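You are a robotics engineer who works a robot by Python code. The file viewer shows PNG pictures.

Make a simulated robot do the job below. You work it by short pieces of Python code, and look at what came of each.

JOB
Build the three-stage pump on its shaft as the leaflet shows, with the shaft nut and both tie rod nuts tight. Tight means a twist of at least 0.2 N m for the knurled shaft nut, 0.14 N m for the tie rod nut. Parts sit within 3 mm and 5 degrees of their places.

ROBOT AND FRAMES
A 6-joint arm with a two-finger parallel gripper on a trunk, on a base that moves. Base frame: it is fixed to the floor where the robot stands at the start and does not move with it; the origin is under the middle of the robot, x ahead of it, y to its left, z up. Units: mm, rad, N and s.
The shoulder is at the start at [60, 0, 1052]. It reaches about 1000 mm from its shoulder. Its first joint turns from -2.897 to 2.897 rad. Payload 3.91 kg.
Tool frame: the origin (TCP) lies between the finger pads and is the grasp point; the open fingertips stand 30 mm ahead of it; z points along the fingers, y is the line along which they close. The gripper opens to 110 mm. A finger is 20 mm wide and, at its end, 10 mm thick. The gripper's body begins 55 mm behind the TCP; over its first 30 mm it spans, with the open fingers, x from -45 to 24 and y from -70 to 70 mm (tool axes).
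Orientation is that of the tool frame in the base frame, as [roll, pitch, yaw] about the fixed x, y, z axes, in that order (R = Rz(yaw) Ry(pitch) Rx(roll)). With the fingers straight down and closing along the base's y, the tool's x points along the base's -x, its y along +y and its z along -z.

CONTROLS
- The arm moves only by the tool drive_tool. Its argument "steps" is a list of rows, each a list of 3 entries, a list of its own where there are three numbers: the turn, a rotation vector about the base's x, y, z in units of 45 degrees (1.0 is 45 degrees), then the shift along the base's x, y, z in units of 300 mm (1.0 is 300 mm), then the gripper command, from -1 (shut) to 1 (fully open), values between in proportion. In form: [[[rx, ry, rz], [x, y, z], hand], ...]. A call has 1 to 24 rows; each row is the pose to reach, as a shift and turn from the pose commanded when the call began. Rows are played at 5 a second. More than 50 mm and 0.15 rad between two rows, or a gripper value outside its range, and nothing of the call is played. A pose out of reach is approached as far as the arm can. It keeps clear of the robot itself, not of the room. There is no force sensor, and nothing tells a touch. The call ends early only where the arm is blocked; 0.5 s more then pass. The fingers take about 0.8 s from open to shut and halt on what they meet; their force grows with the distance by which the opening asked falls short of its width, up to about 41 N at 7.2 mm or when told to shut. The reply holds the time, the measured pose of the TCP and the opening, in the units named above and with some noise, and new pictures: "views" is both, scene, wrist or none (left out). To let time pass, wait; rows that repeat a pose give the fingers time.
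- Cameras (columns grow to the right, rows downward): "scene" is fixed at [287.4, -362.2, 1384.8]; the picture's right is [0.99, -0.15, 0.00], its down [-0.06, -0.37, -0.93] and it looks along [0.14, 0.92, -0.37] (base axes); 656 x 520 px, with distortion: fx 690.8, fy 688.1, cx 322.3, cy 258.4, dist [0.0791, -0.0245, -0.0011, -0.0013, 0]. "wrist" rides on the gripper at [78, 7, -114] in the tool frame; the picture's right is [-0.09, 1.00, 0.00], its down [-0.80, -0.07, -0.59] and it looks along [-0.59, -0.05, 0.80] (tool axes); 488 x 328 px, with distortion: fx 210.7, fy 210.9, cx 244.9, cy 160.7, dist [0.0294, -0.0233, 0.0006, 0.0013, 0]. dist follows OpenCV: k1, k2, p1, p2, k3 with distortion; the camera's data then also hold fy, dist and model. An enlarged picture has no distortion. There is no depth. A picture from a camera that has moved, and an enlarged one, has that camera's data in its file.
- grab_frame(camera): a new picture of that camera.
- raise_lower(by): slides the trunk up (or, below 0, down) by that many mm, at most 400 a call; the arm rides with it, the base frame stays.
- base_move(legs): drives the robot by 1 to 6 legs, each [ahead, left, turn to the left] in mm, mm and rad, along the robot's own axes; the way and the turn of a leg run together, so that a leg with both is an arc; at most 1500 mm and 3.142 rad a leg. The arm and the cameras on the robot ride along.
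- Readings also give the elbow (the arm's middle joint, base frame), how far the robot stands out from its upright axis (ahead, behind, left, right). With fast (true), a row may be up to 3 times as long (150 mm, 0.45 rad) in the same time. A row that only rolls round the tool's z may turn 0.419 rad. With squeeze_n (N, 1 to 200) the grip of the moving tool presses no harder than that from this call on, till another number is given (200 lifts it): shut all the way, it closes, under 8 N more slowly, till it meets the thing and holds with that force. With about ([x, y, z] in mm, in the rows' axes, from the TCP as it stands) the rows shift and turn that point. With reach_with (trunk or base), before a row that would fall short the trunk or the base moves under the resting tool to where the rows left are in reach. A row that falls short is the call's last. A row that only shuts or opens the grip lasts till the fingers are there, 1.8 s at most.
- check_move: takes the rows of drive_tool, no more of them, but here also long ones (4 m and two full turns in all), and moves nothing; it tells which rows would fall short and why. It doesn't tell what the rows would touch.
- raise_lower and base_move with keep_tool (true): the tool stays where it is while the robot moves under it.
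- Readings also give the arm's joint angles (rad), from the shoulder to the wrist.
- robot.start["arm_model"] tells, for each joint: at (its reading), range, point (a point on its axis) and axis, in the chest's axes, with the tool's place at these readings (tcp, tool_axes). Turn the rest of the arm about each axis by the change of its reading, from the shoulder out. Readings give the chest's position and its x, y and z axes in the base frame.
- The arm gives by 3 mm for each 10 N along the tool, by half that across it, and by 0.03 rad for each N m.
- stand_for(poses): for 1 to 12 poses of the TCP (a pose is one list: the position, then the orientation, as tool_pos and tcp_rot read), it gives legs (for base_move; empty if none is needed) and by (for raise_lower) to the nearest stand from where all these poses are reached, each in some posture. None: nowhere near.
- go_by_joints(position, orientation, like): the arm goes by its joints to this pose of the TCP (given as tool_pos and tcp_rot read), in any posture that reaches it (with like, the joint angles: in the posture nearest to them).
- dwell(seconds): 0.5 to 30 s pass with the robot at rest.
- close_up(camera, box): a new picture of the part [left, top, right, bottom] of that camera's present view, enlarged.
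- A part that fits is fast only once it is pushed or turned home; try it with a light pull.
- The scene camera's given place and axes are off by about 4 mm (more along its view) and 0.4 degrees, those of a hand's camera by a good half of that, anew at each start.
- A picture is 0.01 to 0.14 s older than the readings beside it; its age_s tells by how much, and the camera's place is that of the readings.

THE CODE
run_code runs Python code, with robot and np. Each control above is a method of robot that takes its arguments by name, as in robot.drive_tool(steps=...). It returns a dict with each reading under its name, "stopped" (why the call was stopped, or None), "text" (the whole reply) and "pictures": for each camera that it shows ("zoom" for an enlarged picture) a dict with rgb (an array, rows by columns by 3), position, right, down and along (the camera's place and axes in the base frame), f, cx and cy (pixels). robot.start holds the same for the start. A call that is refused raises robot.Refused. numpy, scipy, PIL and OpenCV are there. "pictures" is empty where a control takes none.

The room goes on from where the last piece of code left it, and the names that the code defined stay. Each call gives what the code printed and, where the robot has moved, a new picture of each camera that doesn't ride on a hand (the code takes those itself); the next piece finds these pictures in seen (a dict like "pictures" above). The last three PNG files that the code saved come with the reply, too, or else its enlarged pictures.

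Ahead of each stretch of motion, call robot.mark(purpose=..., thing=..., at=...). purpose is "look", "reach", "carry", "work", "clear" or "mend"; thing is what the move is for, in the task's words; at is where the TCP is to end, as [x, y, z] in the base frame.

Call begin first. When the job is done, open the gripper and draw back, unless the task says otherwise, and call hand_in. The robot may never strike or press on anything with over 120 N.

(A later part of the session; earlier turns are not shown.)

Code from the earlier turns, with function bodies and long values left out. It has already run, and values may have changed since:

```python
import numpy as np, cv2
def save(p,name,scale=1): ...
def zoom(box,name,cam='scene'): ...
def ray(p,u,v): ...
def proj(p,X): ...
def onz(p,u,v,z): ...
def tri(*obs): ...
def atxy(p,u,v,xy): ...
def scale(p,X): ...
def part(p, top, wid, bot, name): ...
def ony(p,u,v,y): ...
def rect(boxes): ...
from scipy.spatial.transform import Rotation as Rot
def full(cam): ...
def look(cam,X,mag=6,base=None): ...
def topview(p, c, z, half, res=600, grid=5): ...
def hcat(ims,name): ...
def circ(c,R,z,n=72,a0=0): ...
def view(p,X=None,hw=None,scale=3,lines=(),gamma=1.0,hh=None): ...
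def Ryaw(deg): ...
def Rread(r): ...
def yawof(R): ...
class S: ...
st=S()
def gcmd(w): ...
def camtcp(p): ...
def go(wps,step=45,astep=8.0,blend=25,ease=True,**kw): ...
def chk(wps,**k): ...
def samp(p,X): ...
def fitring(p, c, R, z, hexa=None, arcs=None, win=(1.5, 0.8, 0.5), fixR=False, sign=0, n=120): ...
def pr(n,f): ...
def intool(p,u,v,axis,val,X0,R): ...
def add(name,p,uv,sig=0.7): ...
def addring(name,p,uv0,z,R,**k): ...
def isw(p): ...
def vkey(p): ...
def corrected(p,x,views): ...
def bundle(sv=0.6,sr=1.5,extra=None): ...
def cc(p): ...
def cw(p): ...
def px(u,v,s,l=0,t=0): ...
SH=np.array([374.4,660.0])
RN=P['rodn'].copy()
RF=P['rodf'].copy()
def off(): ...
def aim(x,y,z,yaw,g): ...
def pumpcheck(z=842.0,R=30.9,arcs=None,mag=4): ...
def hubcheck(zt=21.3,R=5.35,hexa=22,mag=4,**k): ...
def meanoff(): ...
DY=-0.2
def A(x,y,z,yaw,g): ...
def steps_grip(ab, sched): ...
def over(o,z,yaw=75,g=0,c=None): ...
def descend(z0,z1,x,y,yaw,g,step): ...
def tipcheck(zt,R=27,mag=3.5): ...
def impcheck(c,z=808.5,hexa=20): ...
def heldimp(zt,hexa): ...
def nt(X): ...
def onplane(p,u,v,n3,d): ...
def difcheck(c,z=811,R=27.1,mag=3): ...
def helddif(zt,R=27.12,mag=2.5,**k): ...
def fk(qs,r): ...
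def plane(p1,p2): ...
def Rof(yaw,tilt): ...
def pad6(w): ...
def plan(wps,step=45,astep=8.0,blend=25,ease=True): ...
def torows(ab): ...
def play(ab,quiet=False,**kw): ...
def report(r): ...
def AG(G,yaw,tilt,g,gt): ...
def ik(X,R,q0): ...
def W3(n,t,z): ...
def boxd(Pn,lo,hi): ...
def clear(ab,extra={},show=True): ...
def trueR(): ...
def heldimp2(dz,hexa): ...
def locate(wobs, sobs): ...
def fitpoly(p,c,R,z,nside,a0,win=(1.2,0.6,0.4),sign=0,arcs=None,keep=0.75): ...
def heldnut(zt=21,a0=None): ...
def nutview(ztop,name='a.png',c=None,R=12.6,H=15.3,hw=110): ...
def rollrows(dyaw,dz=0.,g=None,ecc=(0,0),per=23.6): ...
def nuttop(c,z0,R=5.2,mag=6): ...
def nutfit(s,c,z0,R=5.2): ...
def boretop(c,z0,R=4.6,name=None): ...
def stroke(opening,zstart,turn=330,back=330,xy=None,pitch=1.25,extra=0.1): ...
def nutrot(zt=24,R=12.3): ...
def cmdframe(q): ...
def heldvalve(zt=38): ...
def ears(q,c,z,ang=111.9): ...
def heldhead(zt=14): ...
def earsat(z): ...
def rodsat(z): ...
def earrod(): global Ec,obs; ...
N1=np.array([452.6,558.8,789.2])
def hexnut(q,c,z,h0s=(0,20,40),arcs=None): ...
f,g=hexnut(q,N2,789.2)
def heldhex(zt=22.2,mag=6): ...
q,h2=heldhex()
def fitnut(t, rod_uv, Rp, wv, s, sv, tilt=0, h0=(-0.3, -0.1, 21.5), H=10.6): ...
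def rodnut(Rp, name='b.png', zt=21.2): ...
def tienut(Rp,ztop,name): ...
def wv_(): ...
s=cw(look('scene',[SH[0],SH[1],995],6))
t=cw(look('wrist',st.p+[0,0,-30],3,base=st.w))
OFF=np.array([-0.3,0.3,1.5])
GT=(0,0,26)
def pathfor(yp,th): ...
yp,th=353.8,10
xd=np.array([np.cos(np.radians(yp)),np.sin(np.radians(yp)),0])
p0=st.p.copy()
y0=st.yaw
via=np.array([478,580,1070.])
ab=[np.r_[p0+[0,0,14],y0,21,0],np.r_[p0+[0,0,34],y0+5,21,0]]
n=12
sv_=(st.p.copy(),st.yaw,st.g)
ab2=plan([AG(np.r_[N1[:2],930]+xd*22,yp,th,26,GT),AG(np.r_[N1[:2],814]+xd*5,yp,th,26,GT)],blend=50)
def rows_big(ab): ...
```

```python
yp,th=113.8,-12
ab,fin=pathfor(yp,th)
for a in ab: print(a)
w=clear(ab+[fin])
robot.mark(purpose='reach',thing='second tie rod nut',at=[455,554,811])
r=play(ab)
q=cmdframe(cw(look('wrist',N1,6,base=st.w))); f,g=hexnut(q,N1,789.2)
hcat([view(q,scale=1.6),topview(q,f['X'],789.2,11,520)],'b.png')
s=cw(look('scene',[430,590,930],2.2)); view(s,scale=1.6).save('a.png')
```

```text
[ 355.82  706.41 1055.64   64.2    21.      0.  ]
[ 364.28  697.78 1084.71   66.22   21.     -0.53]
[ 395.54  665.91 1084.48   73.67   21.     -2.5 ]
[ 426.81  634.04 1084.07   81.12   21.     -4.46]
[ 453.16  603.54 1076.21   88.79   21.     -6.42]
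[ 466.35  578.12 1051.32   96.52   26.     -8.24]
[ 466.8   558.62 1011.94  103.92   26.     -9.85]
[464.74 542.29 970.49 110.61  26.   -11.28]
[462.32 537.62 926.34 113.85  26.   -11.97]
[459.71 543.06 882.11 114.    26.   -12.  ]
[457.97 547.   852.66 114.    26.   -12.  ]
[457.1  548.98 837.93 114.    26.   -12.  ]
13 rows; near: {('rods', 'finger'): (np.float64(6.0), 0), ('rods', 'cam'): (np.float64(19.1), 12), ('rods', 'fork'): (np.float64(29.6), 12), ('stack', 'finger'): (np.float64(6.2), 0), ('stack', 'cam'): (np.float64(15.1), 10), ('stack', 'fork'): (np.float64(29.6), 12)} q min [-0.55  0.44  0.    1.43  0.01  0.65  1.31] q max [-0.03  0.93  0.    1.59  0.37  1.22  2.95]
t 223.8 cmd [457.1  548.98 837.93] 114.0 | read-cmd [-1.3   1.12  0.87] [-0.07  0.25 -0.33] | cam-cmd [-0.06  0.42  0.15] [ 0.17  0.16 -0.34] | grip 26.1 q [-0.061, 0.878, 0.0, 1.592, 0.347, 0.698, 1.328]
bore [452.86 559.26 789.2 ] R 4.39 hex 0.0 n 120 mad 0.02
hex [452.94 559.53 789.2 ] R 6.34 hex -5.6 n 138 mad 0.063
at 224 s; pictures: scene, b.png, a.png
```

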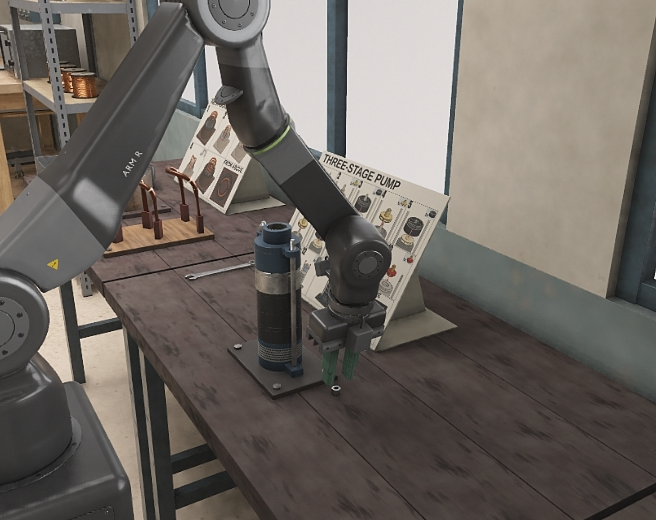

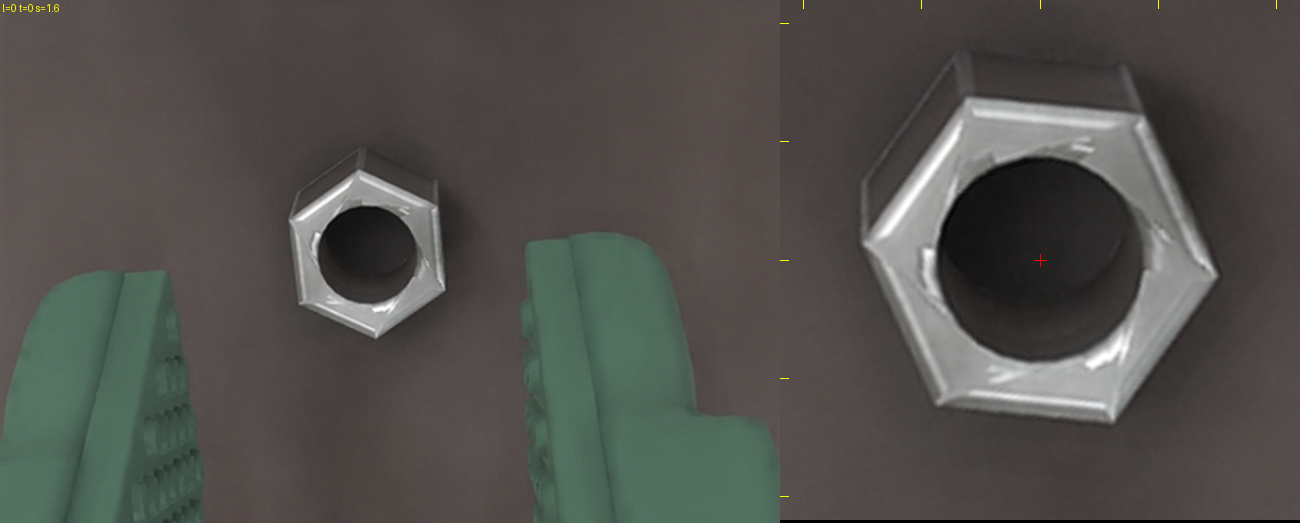

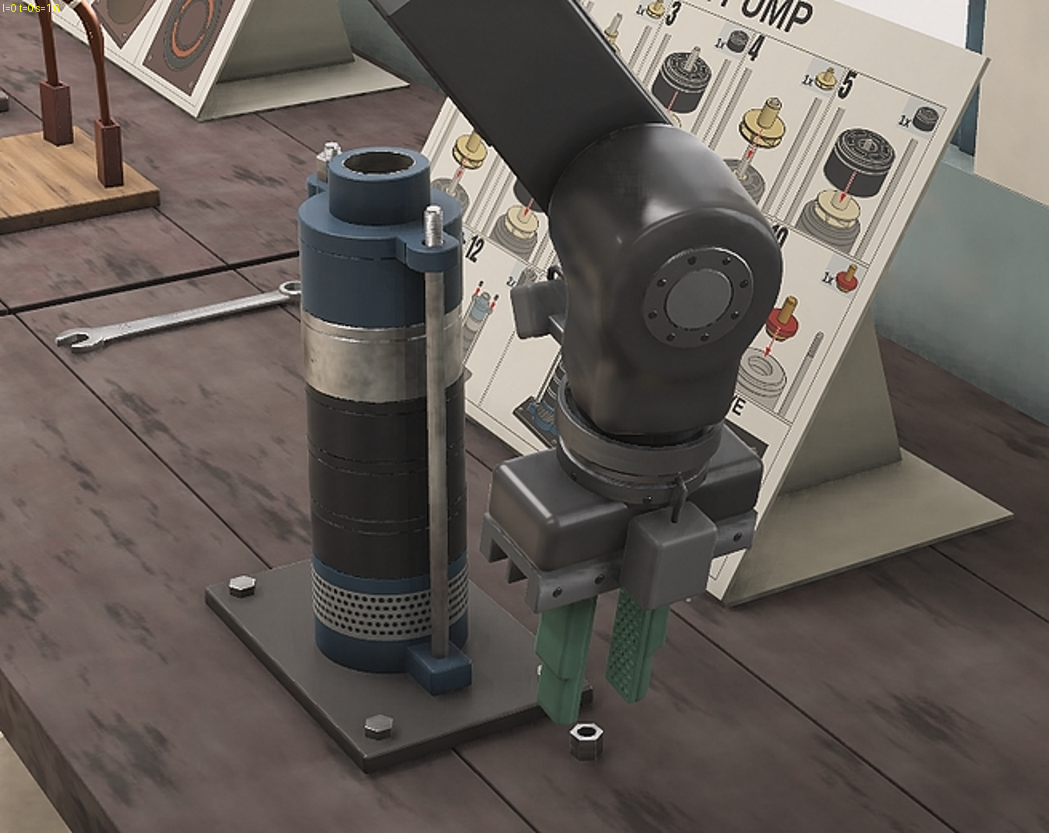

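```python
yp=114.3
ab=plan([AG([f['X'][0],f['X'][1],786.7],yp,th,22,GT)],step=20); steps_grip(ab,[(0,22)])
ab+=[np.r_[ab[-1][:4],0.,th]]
r=play(ab)
t=cw(look('wrist',st.p+[0,0,-23],6,base=st.w)); tc=cmdframe(t)
f=fitring(tc,f['X'],4.4,789.2,win=(2,1,0.5),sign=1); pr('bore',f); h=tc['Rt'].T@(f['X']-tc['tcp']); print('nut top in tool',h)
view(t,scale=1.6).save('c.png')
assert 11<r['grip_width']<14 and np.hypot(*h[:2])<2
yw=200
xd=np.array([np.cos(np.radians(yp)),np.sin(np.radians(yp)),0])*-1
wp=[AG(np.r_[N1[:2],930]+xd*22,yp,th,0,h),AG([450,560,1066],160,th,0,h),AG([RN[0],RN[1],1070],yw,th,0,h),AG([RN[0],RN[1],1062],yw,th,0,h)]
ab=plan(wp,blend=[50,50,6],step=42)
for a in ab: print(a)
w=clear(ab+[AG([RN[0],RN[1],1023],yw,th,0,h)]); assert min(v[0] for v in w.values())>5
robot.mark(purpose='carry',thing='second tie rod nut',at=[float(RN[0]),float(RN[1]),1046])
r=play(ab)
t=cw(look('wrist',[RN[0],RN[1],1040],6,base=st.w)); g=fitring(t,RN[:2]+(t['tcp']-st.p-OFF)[:2],3.0,1023.5+(t['tcp']-st.p-OFF)[2],win=(2,1.2,0.6,0.3),sign=-1); pr('rod',g)
view(t,scale=2,lines=[circ(g['X'],3,g['X'][2])]).save('b.png')
s=cw(look('scene',[RN[0],RN[1],1040],6))
view(s,[RN[0],RN[1],1044],100,4.5,lines=[circ(RN,7.5,1062),circ(RN,7.5,1051.3),circ(RN,3,1023.5)]).save('a.png')
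```

```text
t 225.5 cmd [455.38 554.03 810.63] 114.5 | read-cmd [-0.88  1.27  1.57] [-0.36  0.18 -0.24] | cam-cmd [0.58 0.19 1.46] [-0.19  0.17 -0.34] | grip 12.2 q [-0.075, 0.937, 0.0, 1.581, 0.361, 0.653, 1.312]
bore [453.19 558.03 789.2 ] R 4.39 hex 0.0 n 120 mad 0.03
nut top in tool [-0.67 -0.12 23.3 ]
[456.34 551.83 826.66 114.5    0.   -12.  ]
[458.25 547.42 858.72 114.5    0.   -12.  ]
[460.65 541.92 898.79 114.5    0.   -12.  ]
[462.15 538.55 939.12 116.85   0.   -12.  ]
[461.64 539.99 976.49 123.94   0.   -12.  ]
[ 460.22  543.58 1002.48  131.66    0.    -12.  ]
[ 458.61  547.58 1025.45  139.37    0.    -12.  ]
[ 456.72  551.79 1047.75  147.09    0.    -12.  ]
[ 452.78  557.5  1065.22  154.81    0.    -12.  ]
[ 446.63  564.81 1077.53  162.53    0.    -12.  ]
[ 438.56  573.53 1085.29  170.25    0.    -12.  ]
[ 428.76  583.51 1089.01  177.97    0.    -12.  ]
[ 417.79  594.34 1089.97  185.68    0.    -12.  ]
[ 406.73  605.23 1090.75  193.4     0.    -12.  ]
[ 399.37  612.49 1090.99  198.55    0.    -12.  ]
[ 397.    614.83 1083.43  200.2     0.    -12.  ]
17 rows; near: {('rods', 'finger'): (np.float64(4.9), 16), ('rods', 'cam'): (np.float64(19.1), 0), ('rods', 'fork'): (np.float64(33.2), 0), ('stack', 'finger'): (np.float64(7.5), 16), ('stack', 'cam'): (np.float64(14.7), 1), ('stack', 'fork'): (np.float64(34.0), 0)} q min [-0.32  0.48  0.    1.36  0.08  0.68  0.32] q max [-0.04  0.89  0.    1.59  0.35  1.46  1.37]
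Traceback (most recent call last):
  File "code90", line 15, in <module>
    w=clear(ab+[AG([RN[0],RN[1],1023],yw,th,0,h)]); assert min(v[0] for v in w.values())>5
                                                           ^^^^^^^^^^^^^^^^^^^^^^^^^^^^^^^
AssertionError
at 226 s; pictures: scene, c.png
```

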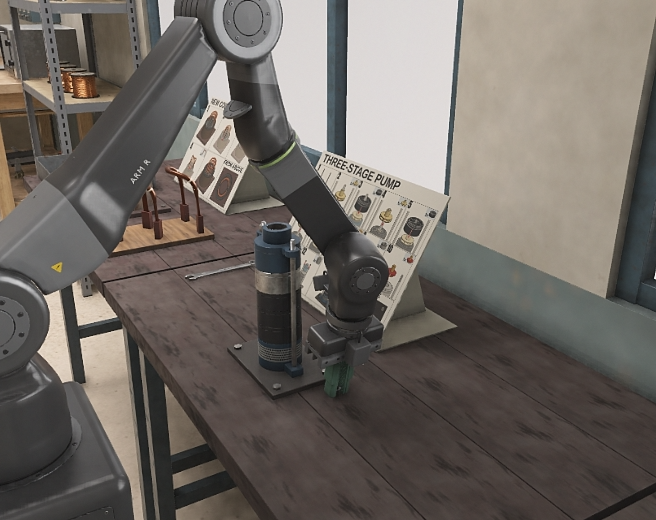

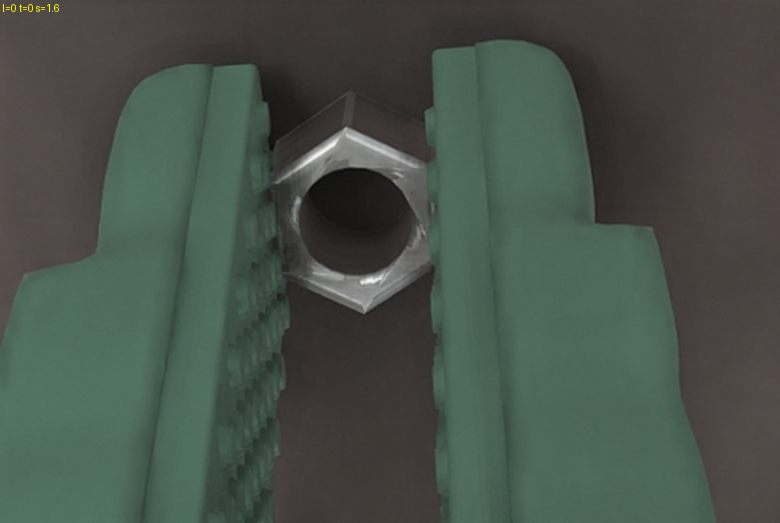

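```python
yw=245
wp=[AG(np.r_[N1[:2],930]+xd*22,yp,th,0,h),AG([452,558,1070],165,th,0,h),AG([RN[0],RN[1],1075],yw,th,0,h),AG([RN[0],RN[1],1068],yw,th,0,h)]
ab=plan(wp,blend=[50,50,5],step=42,astep=8.3)
w=clear(ab); assert min(v[0] for v in w.values())>10
clear(ab+[AG([RN[0],RN[1],1023],yw,th,0,h)])
robot.mark(purpose='carry',thing='second tie rod nut',at=[float(RN[0]),float(RN[1]),1046])
r=play(ab)
t=cw(look('wrist',[RN[0],RN[1],1045],6,base=st.w)); g=fitring(t,RN[:2]+(t['tcp']-st.p-OFF)[:2],3.0,1023.5+(t['tcp']-st.p-OFF)[2],win=(2,1.2,0.6,0.3),sign=-1); pr('rod',g)
view(t,scale=2,lines=[circ(g['X'],3,g['X'][2])]).save('b.png')
s=cw(look('scene',[RN[0],RN[1],1045],6))
view(s,[RN[0],RN[1],1046],110,4.5,lines=[circ(RN,7.5,1068),circ(RN,7.5,1057.3),circ(RN,3,1023.5)]).save('a.png')
```

```text
21 rows; near: {('rods', 'cam'): (np.float64(19.1), 0), ('rods', 'fork'): (np.float64(33.2), 0), ('stack', 'finger'): (np.float64(31.0), 20), ('stack', 'cam'): (np.float64(14.7), 1), ('stack', 'fork'): (np.float64(34.0), 0)} q min [-0.39  0.47  0.    1.34 -0.07  0.68 -0.35] q max [-0.04  0.89  0.    1.59  0.35  1.49  1.37]
22 rows; near: {('rods', 'finger'): (np.float64(4.9), 21), ('rods', 'cam'): (np.float64(19.1), 0), ('rods', 'fork'): (np.float64(33.2), 0), ('stack', 'finger'): (np.float64(6.1), 21), ('stack', 'cam'): (np.float64(14.7), 1), ('stack', 'fork'): (np.float64(34.0), 0)} q min [-0.4   0.47  0.    1.34 -0.07  0.68 -0.35] q max [-0.04  0.89  0.    1.59  0.35  1.49  1.37]
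t 230.2 cmd [ 394.77  617.13 1089.43] 245.2 | read-cmd [0.33 1.67 1.67] [ 0.01 -0.04 -0.47] | cam-cmd [-2.06  0.05  1.03] [-0.13  0.06 -0.29] | grip 12.2 q [-0.394, 0.48, 0.0, 1.436, -0.066, 1.417, -0.344]
rod [ 391.33  612.66 1023.03] R 2.96 hex 0.0 n 120 mad 0.042
at 230 s; pictures: scene, b.png, a.png
```

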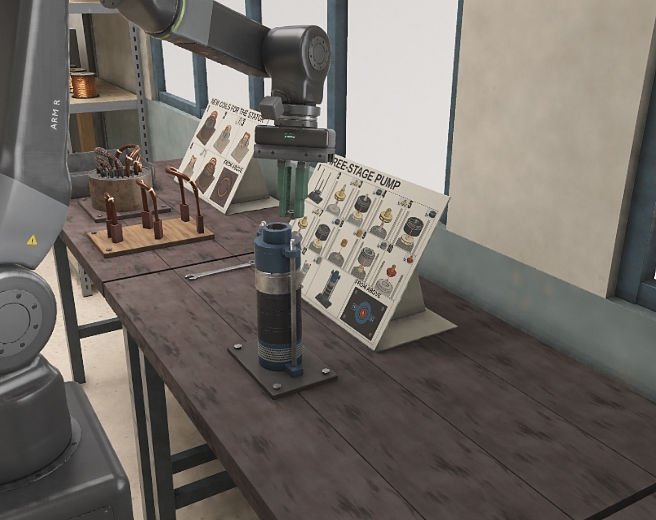

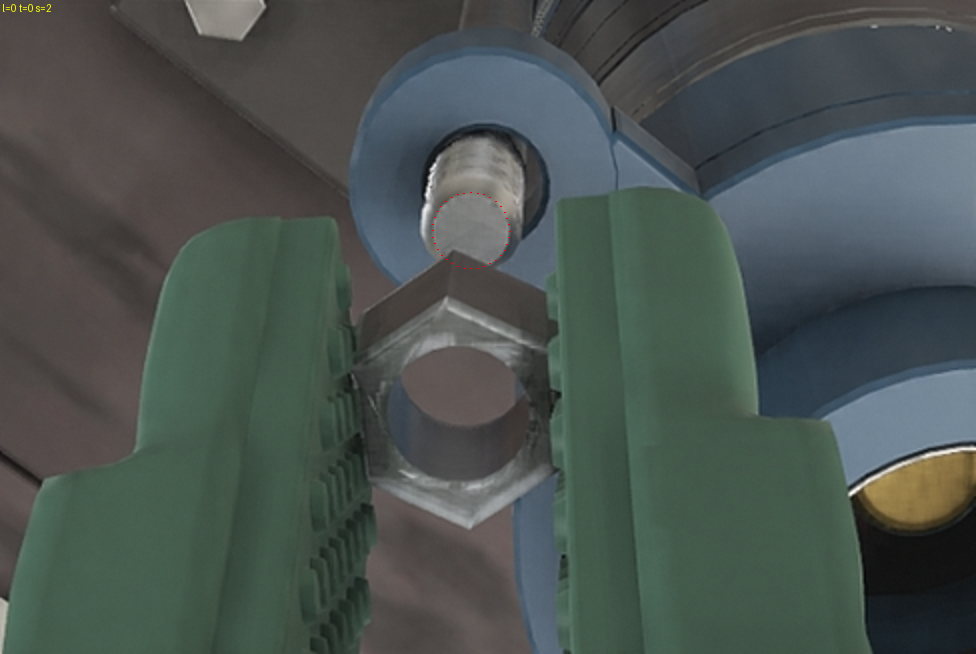

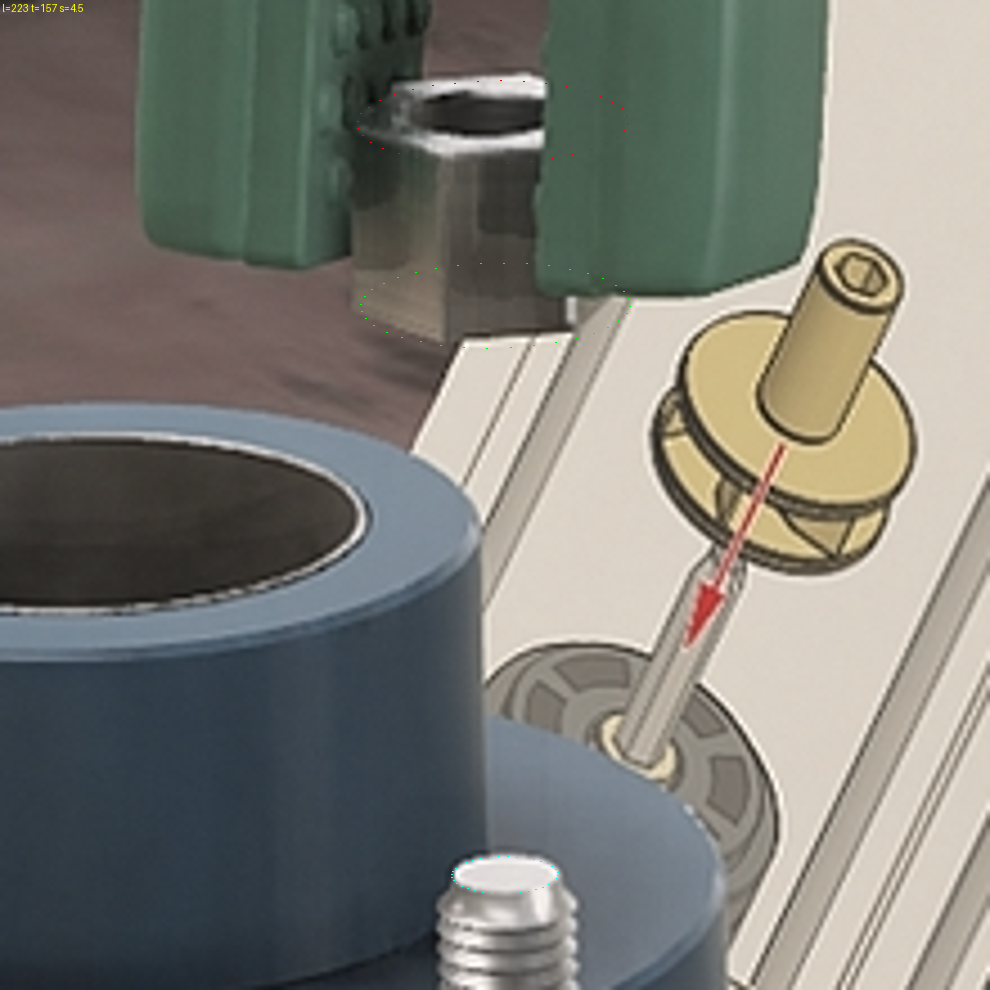

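```python
wv=[(px(447,298,2),0,0.2),(px(470,527,2),180,0.2),(px(454,250,2),0,10.4),(px(358,362,2),60,0.2)]
sv=[(px(442,154,4.5,223,157),0,0.3),(px(446,341,4.5,223,157),0,10.4),(px(356,127,4.5,223,157),-60,0.3),(px(568,330,4.5,223,157),60,10.4)]
top,h=fitnut(t,g['uv'],RN,wv,s,sv,tilt=th,h0=tuple(h))
e=RN[:2]-top[:2]; assert np.hypot(*e)<2.5
x,y,z=st.p[0]+e[0],st.p[1]+e[1],st.p[2]; D=top[2]-1022.8
r=play([np.array([x,y,z-dz_,st.yaw,0,th]) for dz_ in (8,20,D-15,D-12,D-9,D-5,D-2,D)])
t=cw(look('wrist',st.p+[0,0,-23],6,base=st.w)); view(t,scale=1.6).save('b.png')
s=cw(look('scene',[RN[0],RN[1],1020],6)); view(s,[RN[0],RN[1],1018],80,5.5,lines=[circ(RN,7.5,1022.8),circ(RN,7.5,1012.1)]).save('a.png')
```

```text
true-cmd [-0.62  0.9   1.88] nut in tool [-0.77 -0.03 23.53] nut top [ 392.39  614.21 1068.14] rod-nut [ 0.42 -0.63]
  res [ 0.2 -0.1  1.1 -0.7  0.5 -1.   0.6  1.5 -3.1  0.5 -0.5  1.9 -0.8 -1.7 -1.   1.2  1.7 -1.3 -0.3  0.6  0.4 -0.1  0.7  0.2]
t 232.2 cmd [ 395.19  616.49 1044.09] 245.2 | read-cmd [-0.89  0.71  2.61] [ 0.01 -0.04 -0.53] | cam-cmd [0.54 0.95 0.88] [-0.09  0.07 -0.36] | grip 12.2 q [-0.393, 0.534, 0.0, 1.496, -0.068, 1.304, -0.337]
at 232 s; pictures: scene, b.png, a.png
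```

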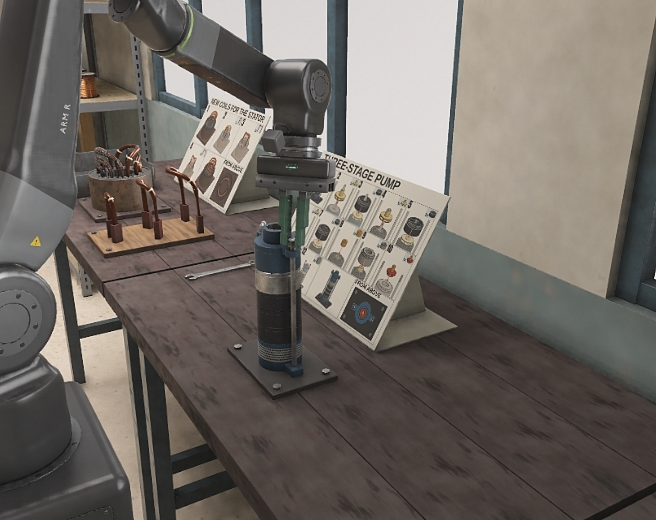

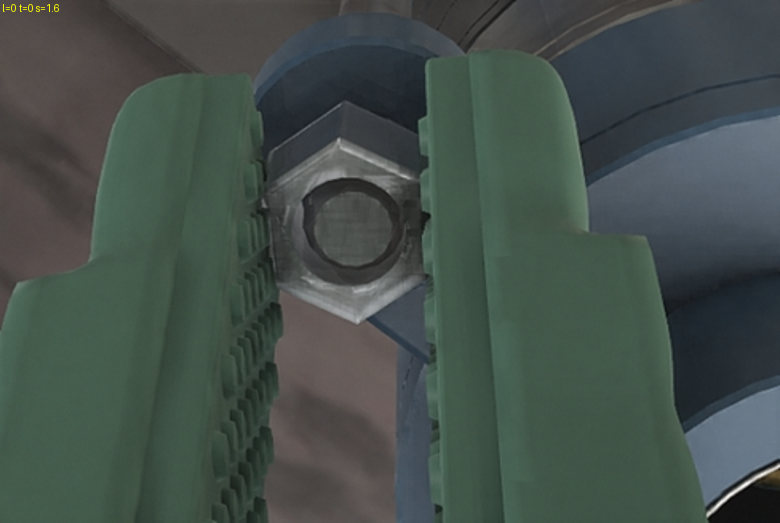

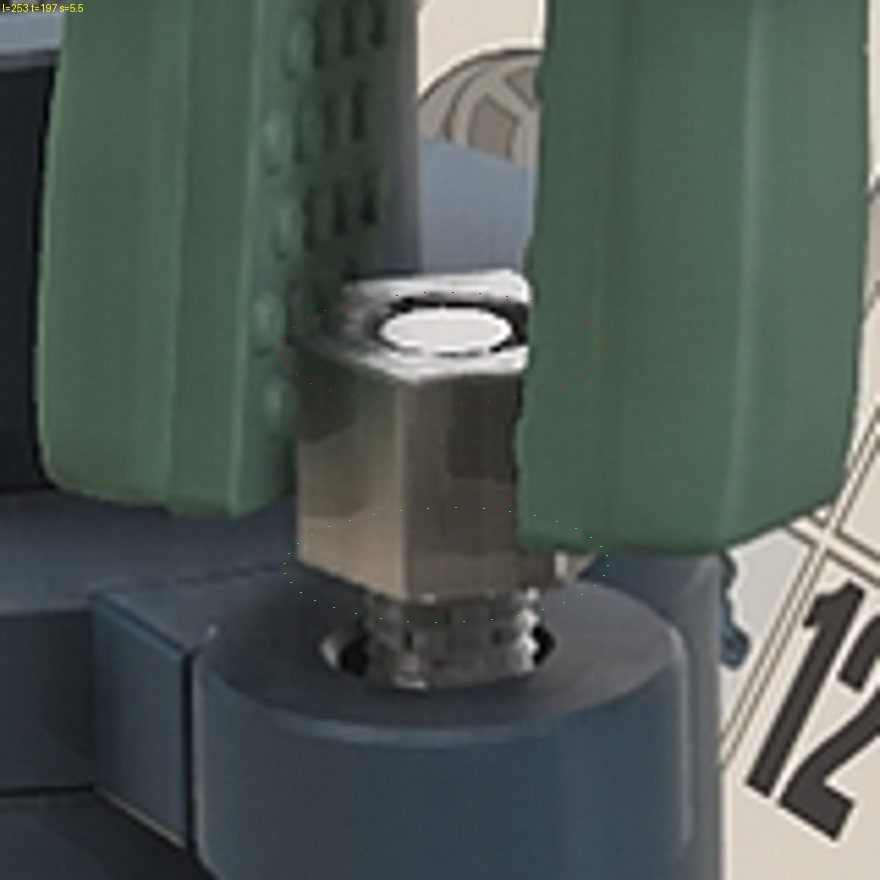

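```python
robot.mark(purpose='work',thing='second tie rod nut',at=[float(RN[0]),float(RN[1]),1040])
G=st.p+Rof(st.yaw,th)@h   # the nut's top, in commanded terms
play([np.r_[st.p,st.yaw,21.,th]],quiet=True)
pe=np.r_[G[:2],G[2]+20.5]
ab=[np.r_[st.p+(pe-st.p)*u,st.yaw+12*u,21.,th*(1-u)] for u in (0.33,0.67,1.0)]
play(ab,quiet=True); r=play(rollrows(108,0,21.))
def tipintool(Rp):
    t=cw(look('wrist',st.p+[0,0,-20],6,base=st.w)); zt=st.p[2]+ZO-1023.5; X=t['tcp']+t['Rt']@[0,0,zt]
    g=fitring(t,X,3.0,X[2],win=(1.5,0.8,0.4),sign=-1); hh=t['Rt'].T@(g['X']-t['tcp']); print('tip in tool',hh,g['R'],g['mad']); return t,hh,g
ZO=2.2
t,hh,g=tipintool(RN); view(t,scale=1.6,lines=[circ(g['X'],3,g['X'][2]),np.array([t['tcp']+t['Rt']@[0,0,hh[2]]])]).save('b.png')
s=cw(look('scene',[RN[0],RN[1],1020],6)); 
view(s,[RN[0],RN[1],1020],100,4.5,lines=[circ(RN,7.5,1022.8),np.array([np.r_[RN[:2],st.p[2]+ZO]+Ryaw(st.yaw)@np.array(p) for p in ([-10,21.2,30],[10,21.2,30],[10,11.2,30],[-10,11.2,30],[-10,21.2,30])])]).save('a.png')
```

```text
t 235.5 cmd [ 393.48  612.73 1041.41] 365.2 | read-cmd [-1.28  2.77  0.89] [-0.    0.4  -0.22] | cam-cmd [0.22 2.45 1.62] [-0.31  0.1  -0.2 ] | grip 21.0 q [-0.356, 0.454, 0.0, 1.602, 0.012, 1.087, -2.501]
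tip in tool [-0.53  0.28 20.11] 3.02 0.019
at 235 s; pictures: scene, b.png, a.png
```

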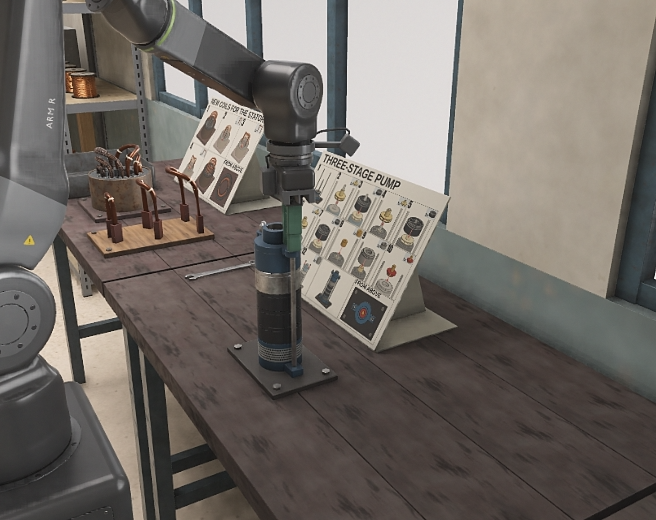

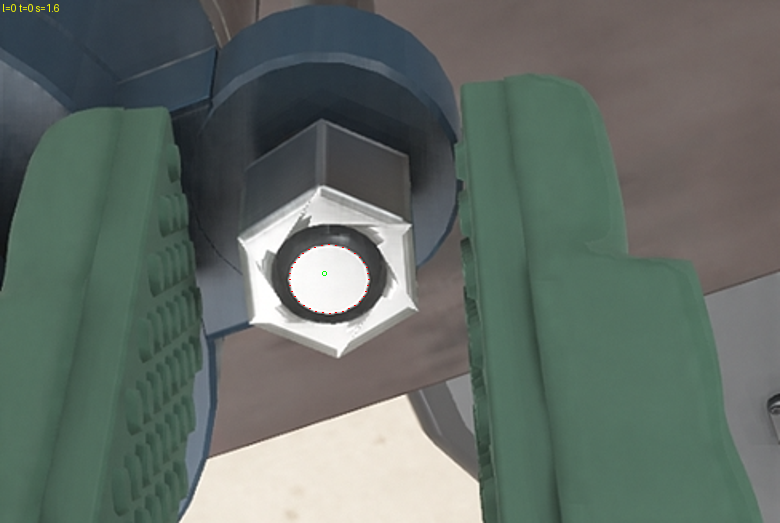

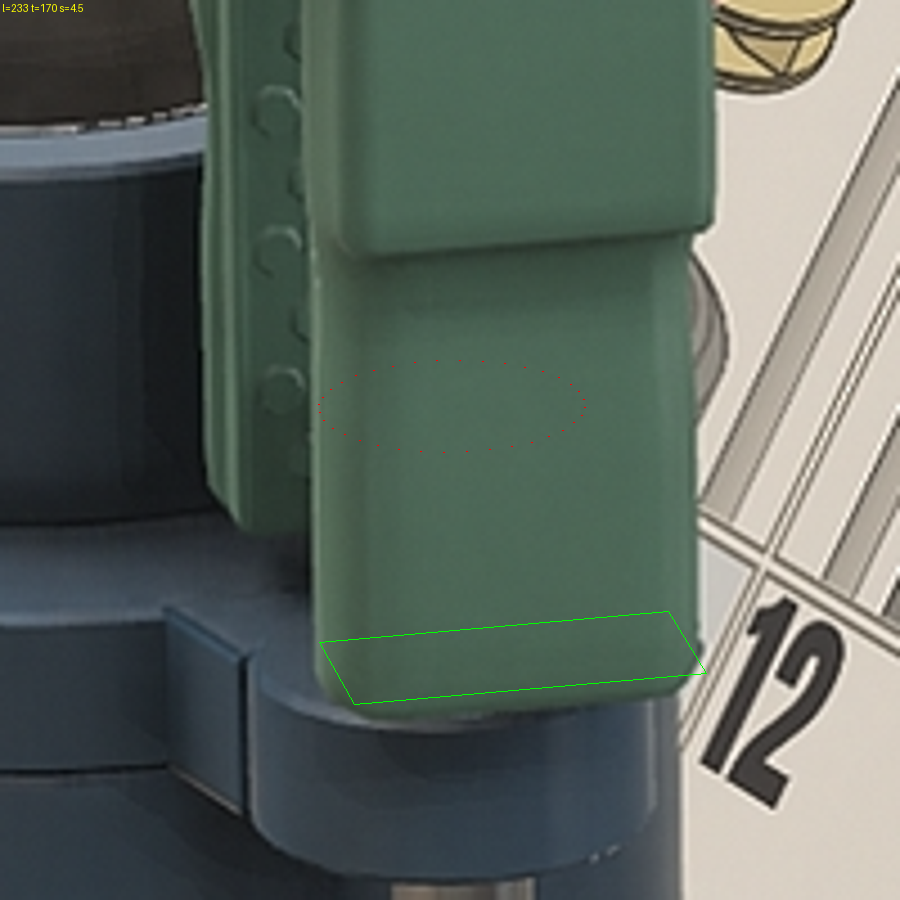

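```python
w_=Ryaw(st.yaw)@np.array([0.0,0.25,0])
play([np.r_[st.p[:2]+w_[:2],st.p[2],st.yaw,0.,0]],quiet=True)
r=play(rollrows(-300,-1.6,0))
i1=[tienut(RN,1021.75,''),wv_()]; hcat(i1,'a.png')
r=stroke(21.,1040.3,turn=300,back=300)
r=stroke(21.,1039.8,turn=300,back=300)
r=stroke(21.,1039.5,turn=300,back=300)
i2=[tienut(RN,1018.6,''),wv_()]; hcat(i2,'b.png')
s=cw(look('scene',[SH[0],SH[1],995],6)); view(s,scale=1.7,gamma=0.8,lines=[circ(RN,11.5,1006.4),circ(SH,37,964.6,144)]).save('c.png')
```

```text
t 239.0 cmd [ 393.5   612.48 1039.81] 65.2 | read-cmd [-1.6   2.72  1.69] [ 0.06  0.26 -0.23] | cam-cmd [0.34 1.04 2.4 ] [ 0.15  0.12 -0.14] | grip 12.0 q [-0.353, 0.454, 0.0, 1.604, 0.016, 1.082, 2.73]
t 246.6 cmd [ 393.5   612.48 1039.16] 65.2 | read-cmd [-0.9   2.12  2.64] [ 0.14  0.03 -0.4 ] | cam-cmd [0.09 0.19 2.34] [ 0.19 -0.11 -0.39] | grip 11.9 q [-0.353, 0.452, 0.0, 1.607, 0.014, 1.077, 2.733]
t 254.5 cmd [ 393.5   612.48 1038.66] 65.2 | read-cmd [-1.9   1.22  1.94] [ 0.19  0.14 -0.63] | cam-cmd [-0.39  1.59  0.66] [ 0.13 -0.05 -0.53] | grip 12.0 q [-0.354, 0.454, 0.0, 1.609, 0.012, 1.073, 2.74]
t 262.7 cmd [ 393.5   612.48 1038.36] 65.2 | read-cmd [-1.7   0.92  1.64] [ 0.11  0.24 -0.23] | cam-cmd [-0.38  0.77  2.08] [ 0.26  0.07 -0.14] | grip 11.8 q [-0.353, 0.454, 0.0, 1.606, 0.016, 1.077, 2.73]
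at 263 s; pictures: scene, a.png, b.png, c.png
```

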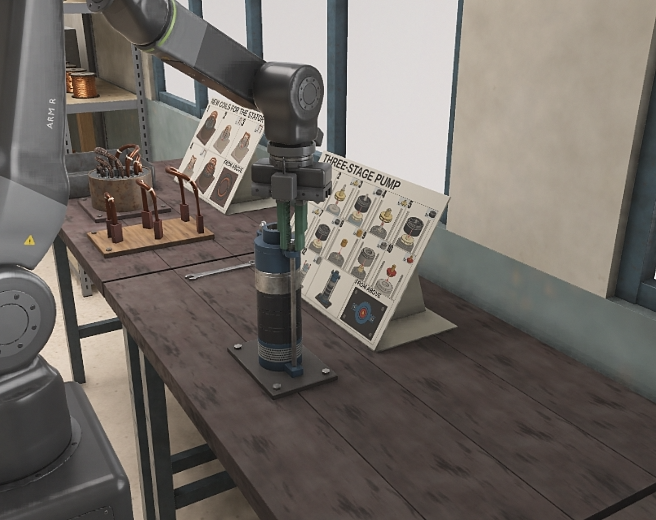

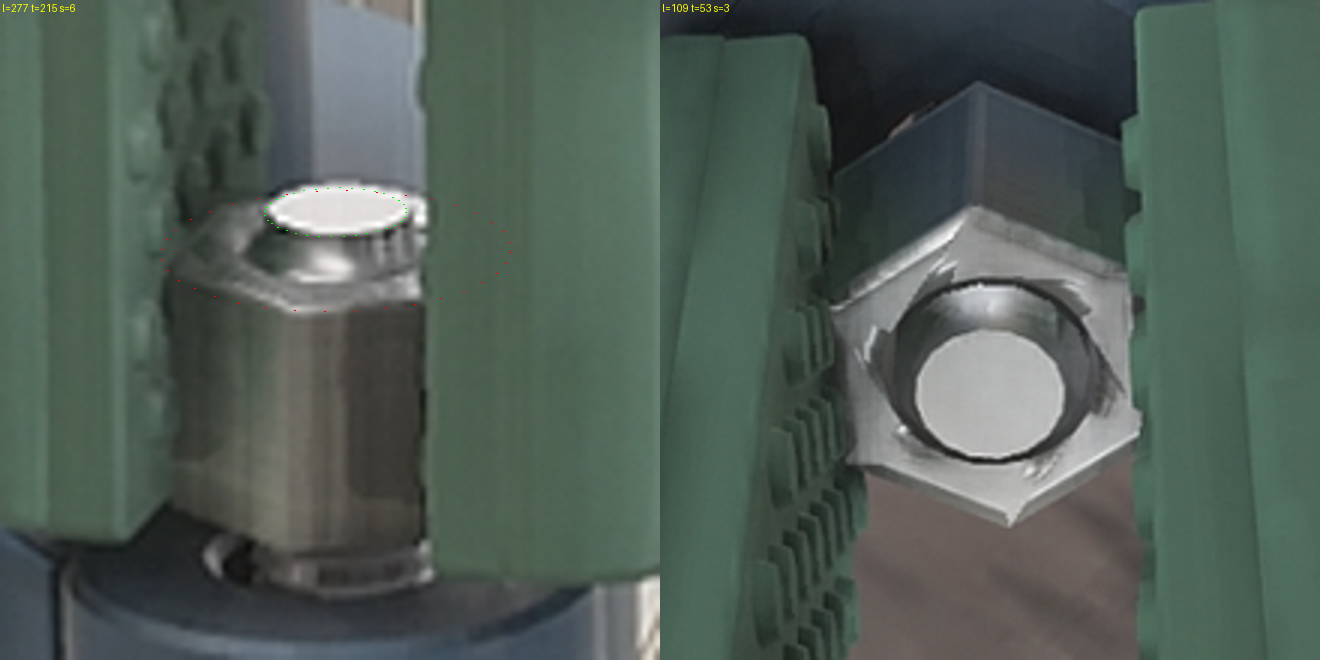

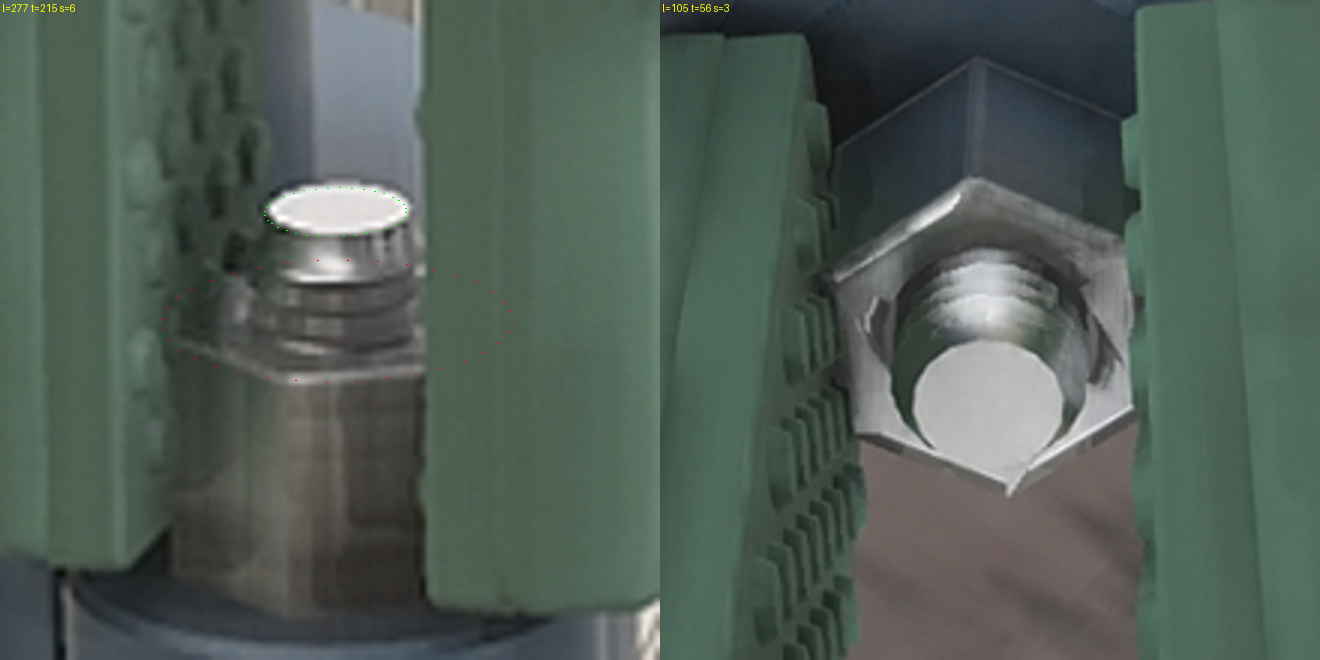

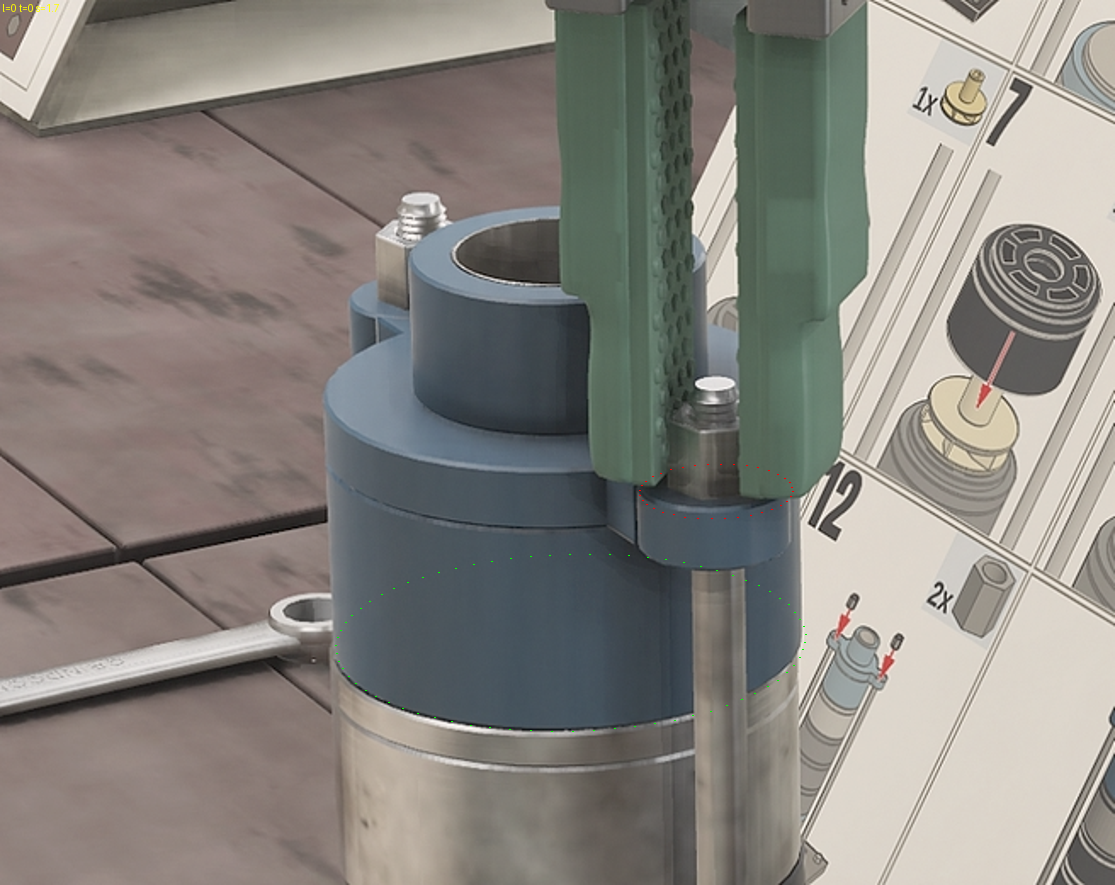

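```python
def hexrel(zt=22):
    t=cw(look('wrist',st.p+[0,0,-21],6,base=st.w)); y=yawof(t['Rt']); X=t['tcp']+t['Rt']@[0,0,zt+10.5]; best=None
    # the nut's lower outline on the camera's side, and its top edges
    X=t['tcp']+t['Rt']@[0,0,zt]
    for a0 in (-20,-10,0,10,20,30):
        f=fitpoly(t,X,6.4,X[2],6,y+a0,win=(1.2,0.7,0.4),arcs=[(y-58,y+58),(y+122,y+160),(y+200,y+238)])
        sc=f['mad']+abs(f['R']-6.4)*0.2
        if best is None or sc<best[0]: best=(sc,f)
    f=best[1]; rel=(f['hex']-y+30)%60-30
    lag=(yawof(t['Rt'])-st.yaw+180)%360-180; lagr=(yawof(Rread(st.r))-st.yaw+180)%360-180
    print('   rel',round(rel,1),'world',round(f['hex']%60,1),'R',f['R'],'mad',f['mad'],'| lag deg',round(lag,2),round(lagr,2),'grip',st.r['grip_width'])
    return view(t,t['tcp']+t['Rt']@[0,0,22],100,1.6),rel,(lag+lagr)/2
im,rel,lag=hexrel(); ims=[im]
r=stroke(21.,1039.1,turn=180,back=300,extra=0); im,rel,lag=hexrel(); ims.append(im)
for k in range(4):
    if lag>0.25 or abs(rel)>9: break
    r=play(rollrows(-25,-0.06,0.,per=13)); im,rel,lag=hexrel(); ims.append(im)
hcat(ims,'b.png')
s=cw(look('scene',[SH[0],SH[1],995],6)); view(s,scale=1.7,gamma=0.8,lines=[circ(RN,11.5,1006.4),circ(SH,37,964.6,144)]).save('c.png')
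```

```text
rel 0.4 world 5.5 R 6.25 mad 0.043 | lag deg -0.14 -0.23 grip 11.8
t 269.0 cmd [ 393.5   612.48 1038.47] 185.2 | read-cmd [-1.8   1.32  1.62] [-0.11  0.22  0.05] | cam-cmd [-0.02  1.31  2.83] [-0.16  0.37  0.08] | grip 11.8 q [-0.356, 0.457, 0.0, 1.604, 0.01, 1.082, 0.639]
   rel 0.0 world 5.3 R 6.04 mad 0.022 | lag deg 0.08 0.05 grip 11.8
t 269.8 cmd [ 393.5   612.48 1038.41] 160.2 | read-cmd [-1.9   1.22  1.59] [-0.14 -0.13 -0.17] | cam-cmd [-1.76  1.57  2.37] [ 0.02  0.   -0.14] | grip 11.8 q [-0.358, 0.454, 0.0, 1.607, 0.009, 1.077, 1.08]
   rel 0.3 world 40.4 R 6.08 mad 0.02 | lag deg -0.15 -0.17 grip 11.8
t 270.5 cmd [ 393.5   612.48 1038.36] 135.2 | read-cmd [-1.9   1.32  1.55] [-0.27  0.02 -0.21] | cam-cmd [0.24 1.07 2.37] [-0.2  -0.03 -0.14] | grip 11.8 q [-0.358, 0.456, 0.0, 1.607, 0.007, 1.079, 1.518]
   rel -0.5 world 14.6 R 5.84 mad 0.015 | lag deg -0.15 -0.21 grip 11.8
t 271.2 cmd [ 393.5   612.48 1038.3 ] 110.2 | read-cmd [-1.9   1.32  1.61] [-0.12  0.17  0.04] | cam-cmd [-0.44  0.65  0.67] [-0.04 -0.04  0.09] | grip 11.8 q [-0.358, 0.456, 0.0, 1.606, 0.009, 1.079, 1.95]
   rel 0.7 world 51.0 R 6.14 mad 0.028 | lag deg 0.09 0.04 grip 11.8
t 272.0 cmd [ 393.5   612.48 1038.24] 85.2 | read-cmd [-1.9   1.22  1.56] [-0.11  0.1  -0.  ] | cam-cmd [0.21 0.85 2.26] [0.09 0.09 0.07] | grip 11.9 q [-0.356, 0.456, 0.0, 1.607, 0.01, 1.077, 2.384]
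   rel 1.4 world 26.7 R 6.13 mad 0.05 | lag deg 0.06 -0.0 grip 11.9
at 272 s; pictures: scene, b.png, c.png
```

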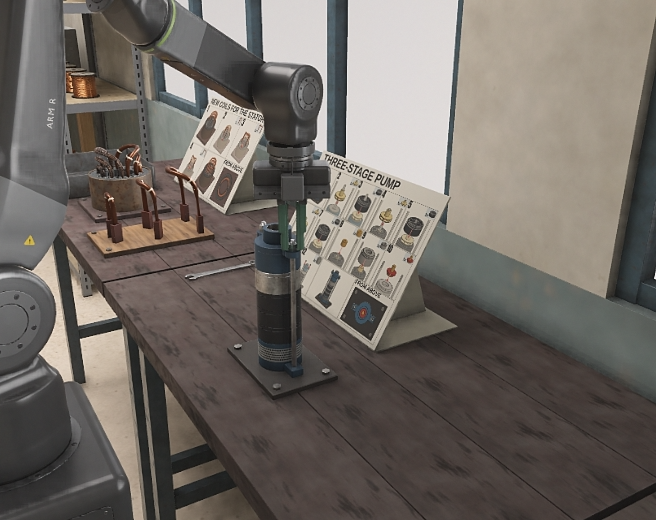

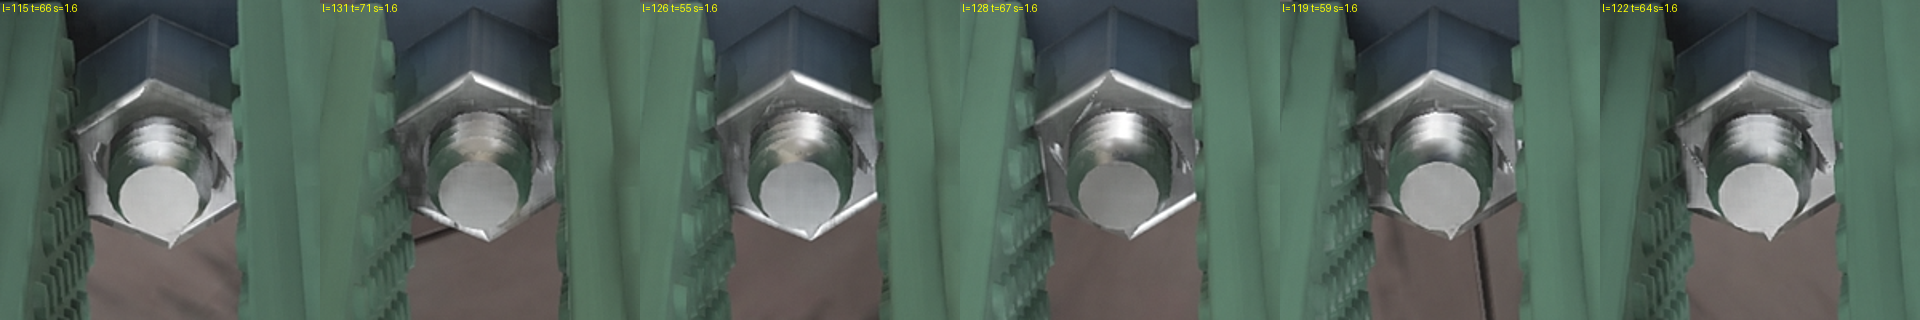

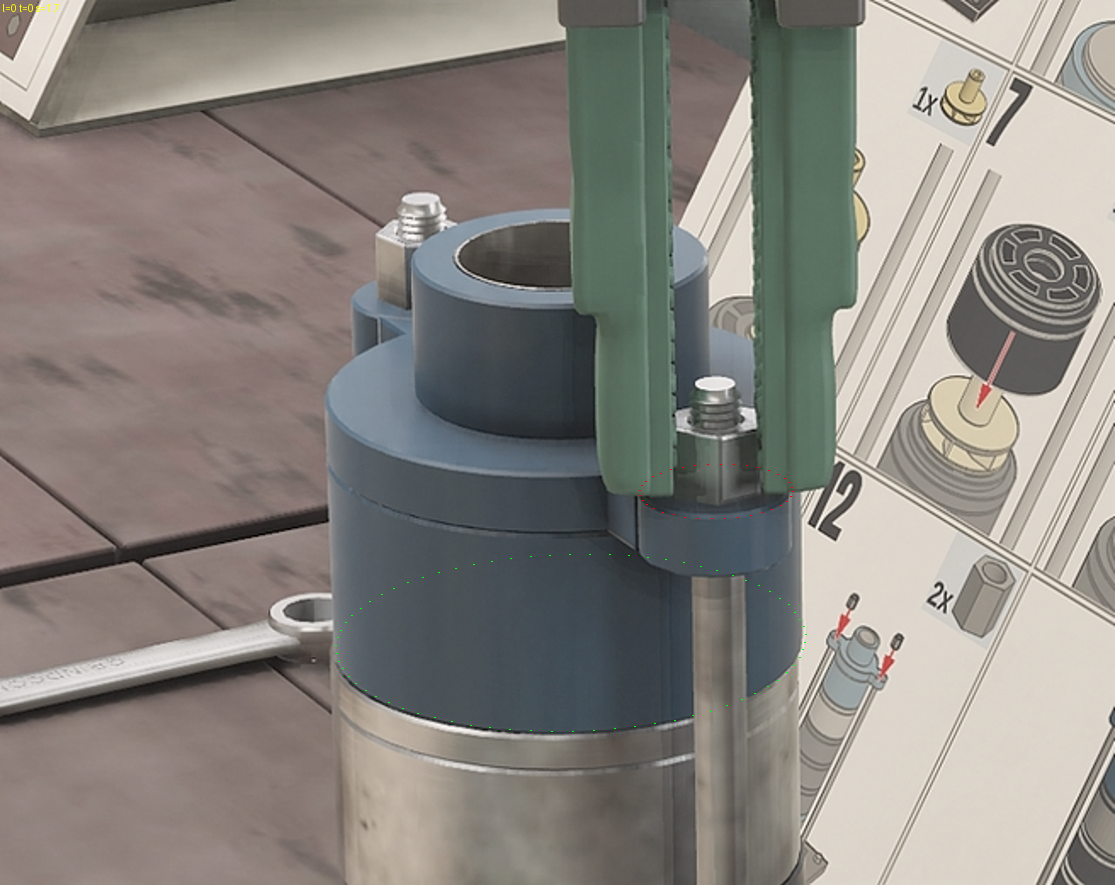

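```python
import inspect
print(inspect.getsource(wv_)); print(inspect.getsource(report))
robot.mark(purpose="work", thing="second tie rod nut", at=[393.2,612.8,1039.7])
r=play(rollrows(-22,-0.05,0.,per=11))
wv_()
im,rel,lag=hexrel()
save(im,'a') if 'save' in globals() else None
```

```text
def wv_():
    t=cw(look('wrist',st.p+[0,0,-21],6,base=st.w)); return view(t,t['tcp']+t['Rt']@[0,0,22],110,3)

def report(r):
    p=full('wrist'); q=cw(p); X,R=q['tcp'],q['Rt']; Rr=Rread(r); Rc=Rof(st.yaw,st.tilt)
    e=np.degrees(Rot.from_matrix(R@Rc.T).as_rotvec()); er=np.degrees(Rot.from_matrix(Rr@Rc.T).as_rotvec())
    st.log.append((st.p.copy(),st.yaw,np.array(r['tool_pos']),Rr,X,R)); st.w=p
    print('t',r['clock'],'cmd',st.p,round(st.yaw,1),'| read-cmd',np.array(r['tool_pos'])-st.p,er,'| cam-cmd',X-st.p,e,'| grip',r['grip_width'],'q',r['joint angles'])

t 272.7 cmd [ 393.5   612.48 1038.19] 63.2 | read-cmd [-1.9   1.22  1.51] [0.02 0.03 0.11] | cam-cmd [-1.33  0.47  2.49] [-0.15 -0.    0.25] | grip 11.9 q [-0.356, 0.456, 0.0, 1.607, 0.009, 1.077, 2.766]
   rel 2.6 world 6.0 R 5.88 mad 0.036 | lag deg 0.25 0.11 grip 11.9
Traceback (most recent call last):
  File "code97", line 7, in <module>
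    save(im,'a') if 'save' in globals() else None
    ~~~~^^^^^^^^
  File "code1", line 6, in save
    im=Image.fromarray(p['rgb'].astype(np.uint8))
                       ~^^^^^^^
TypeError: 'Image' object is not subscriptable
at 273 s; pictures: scene, 592_zoom.png, 593_zoom.png
```

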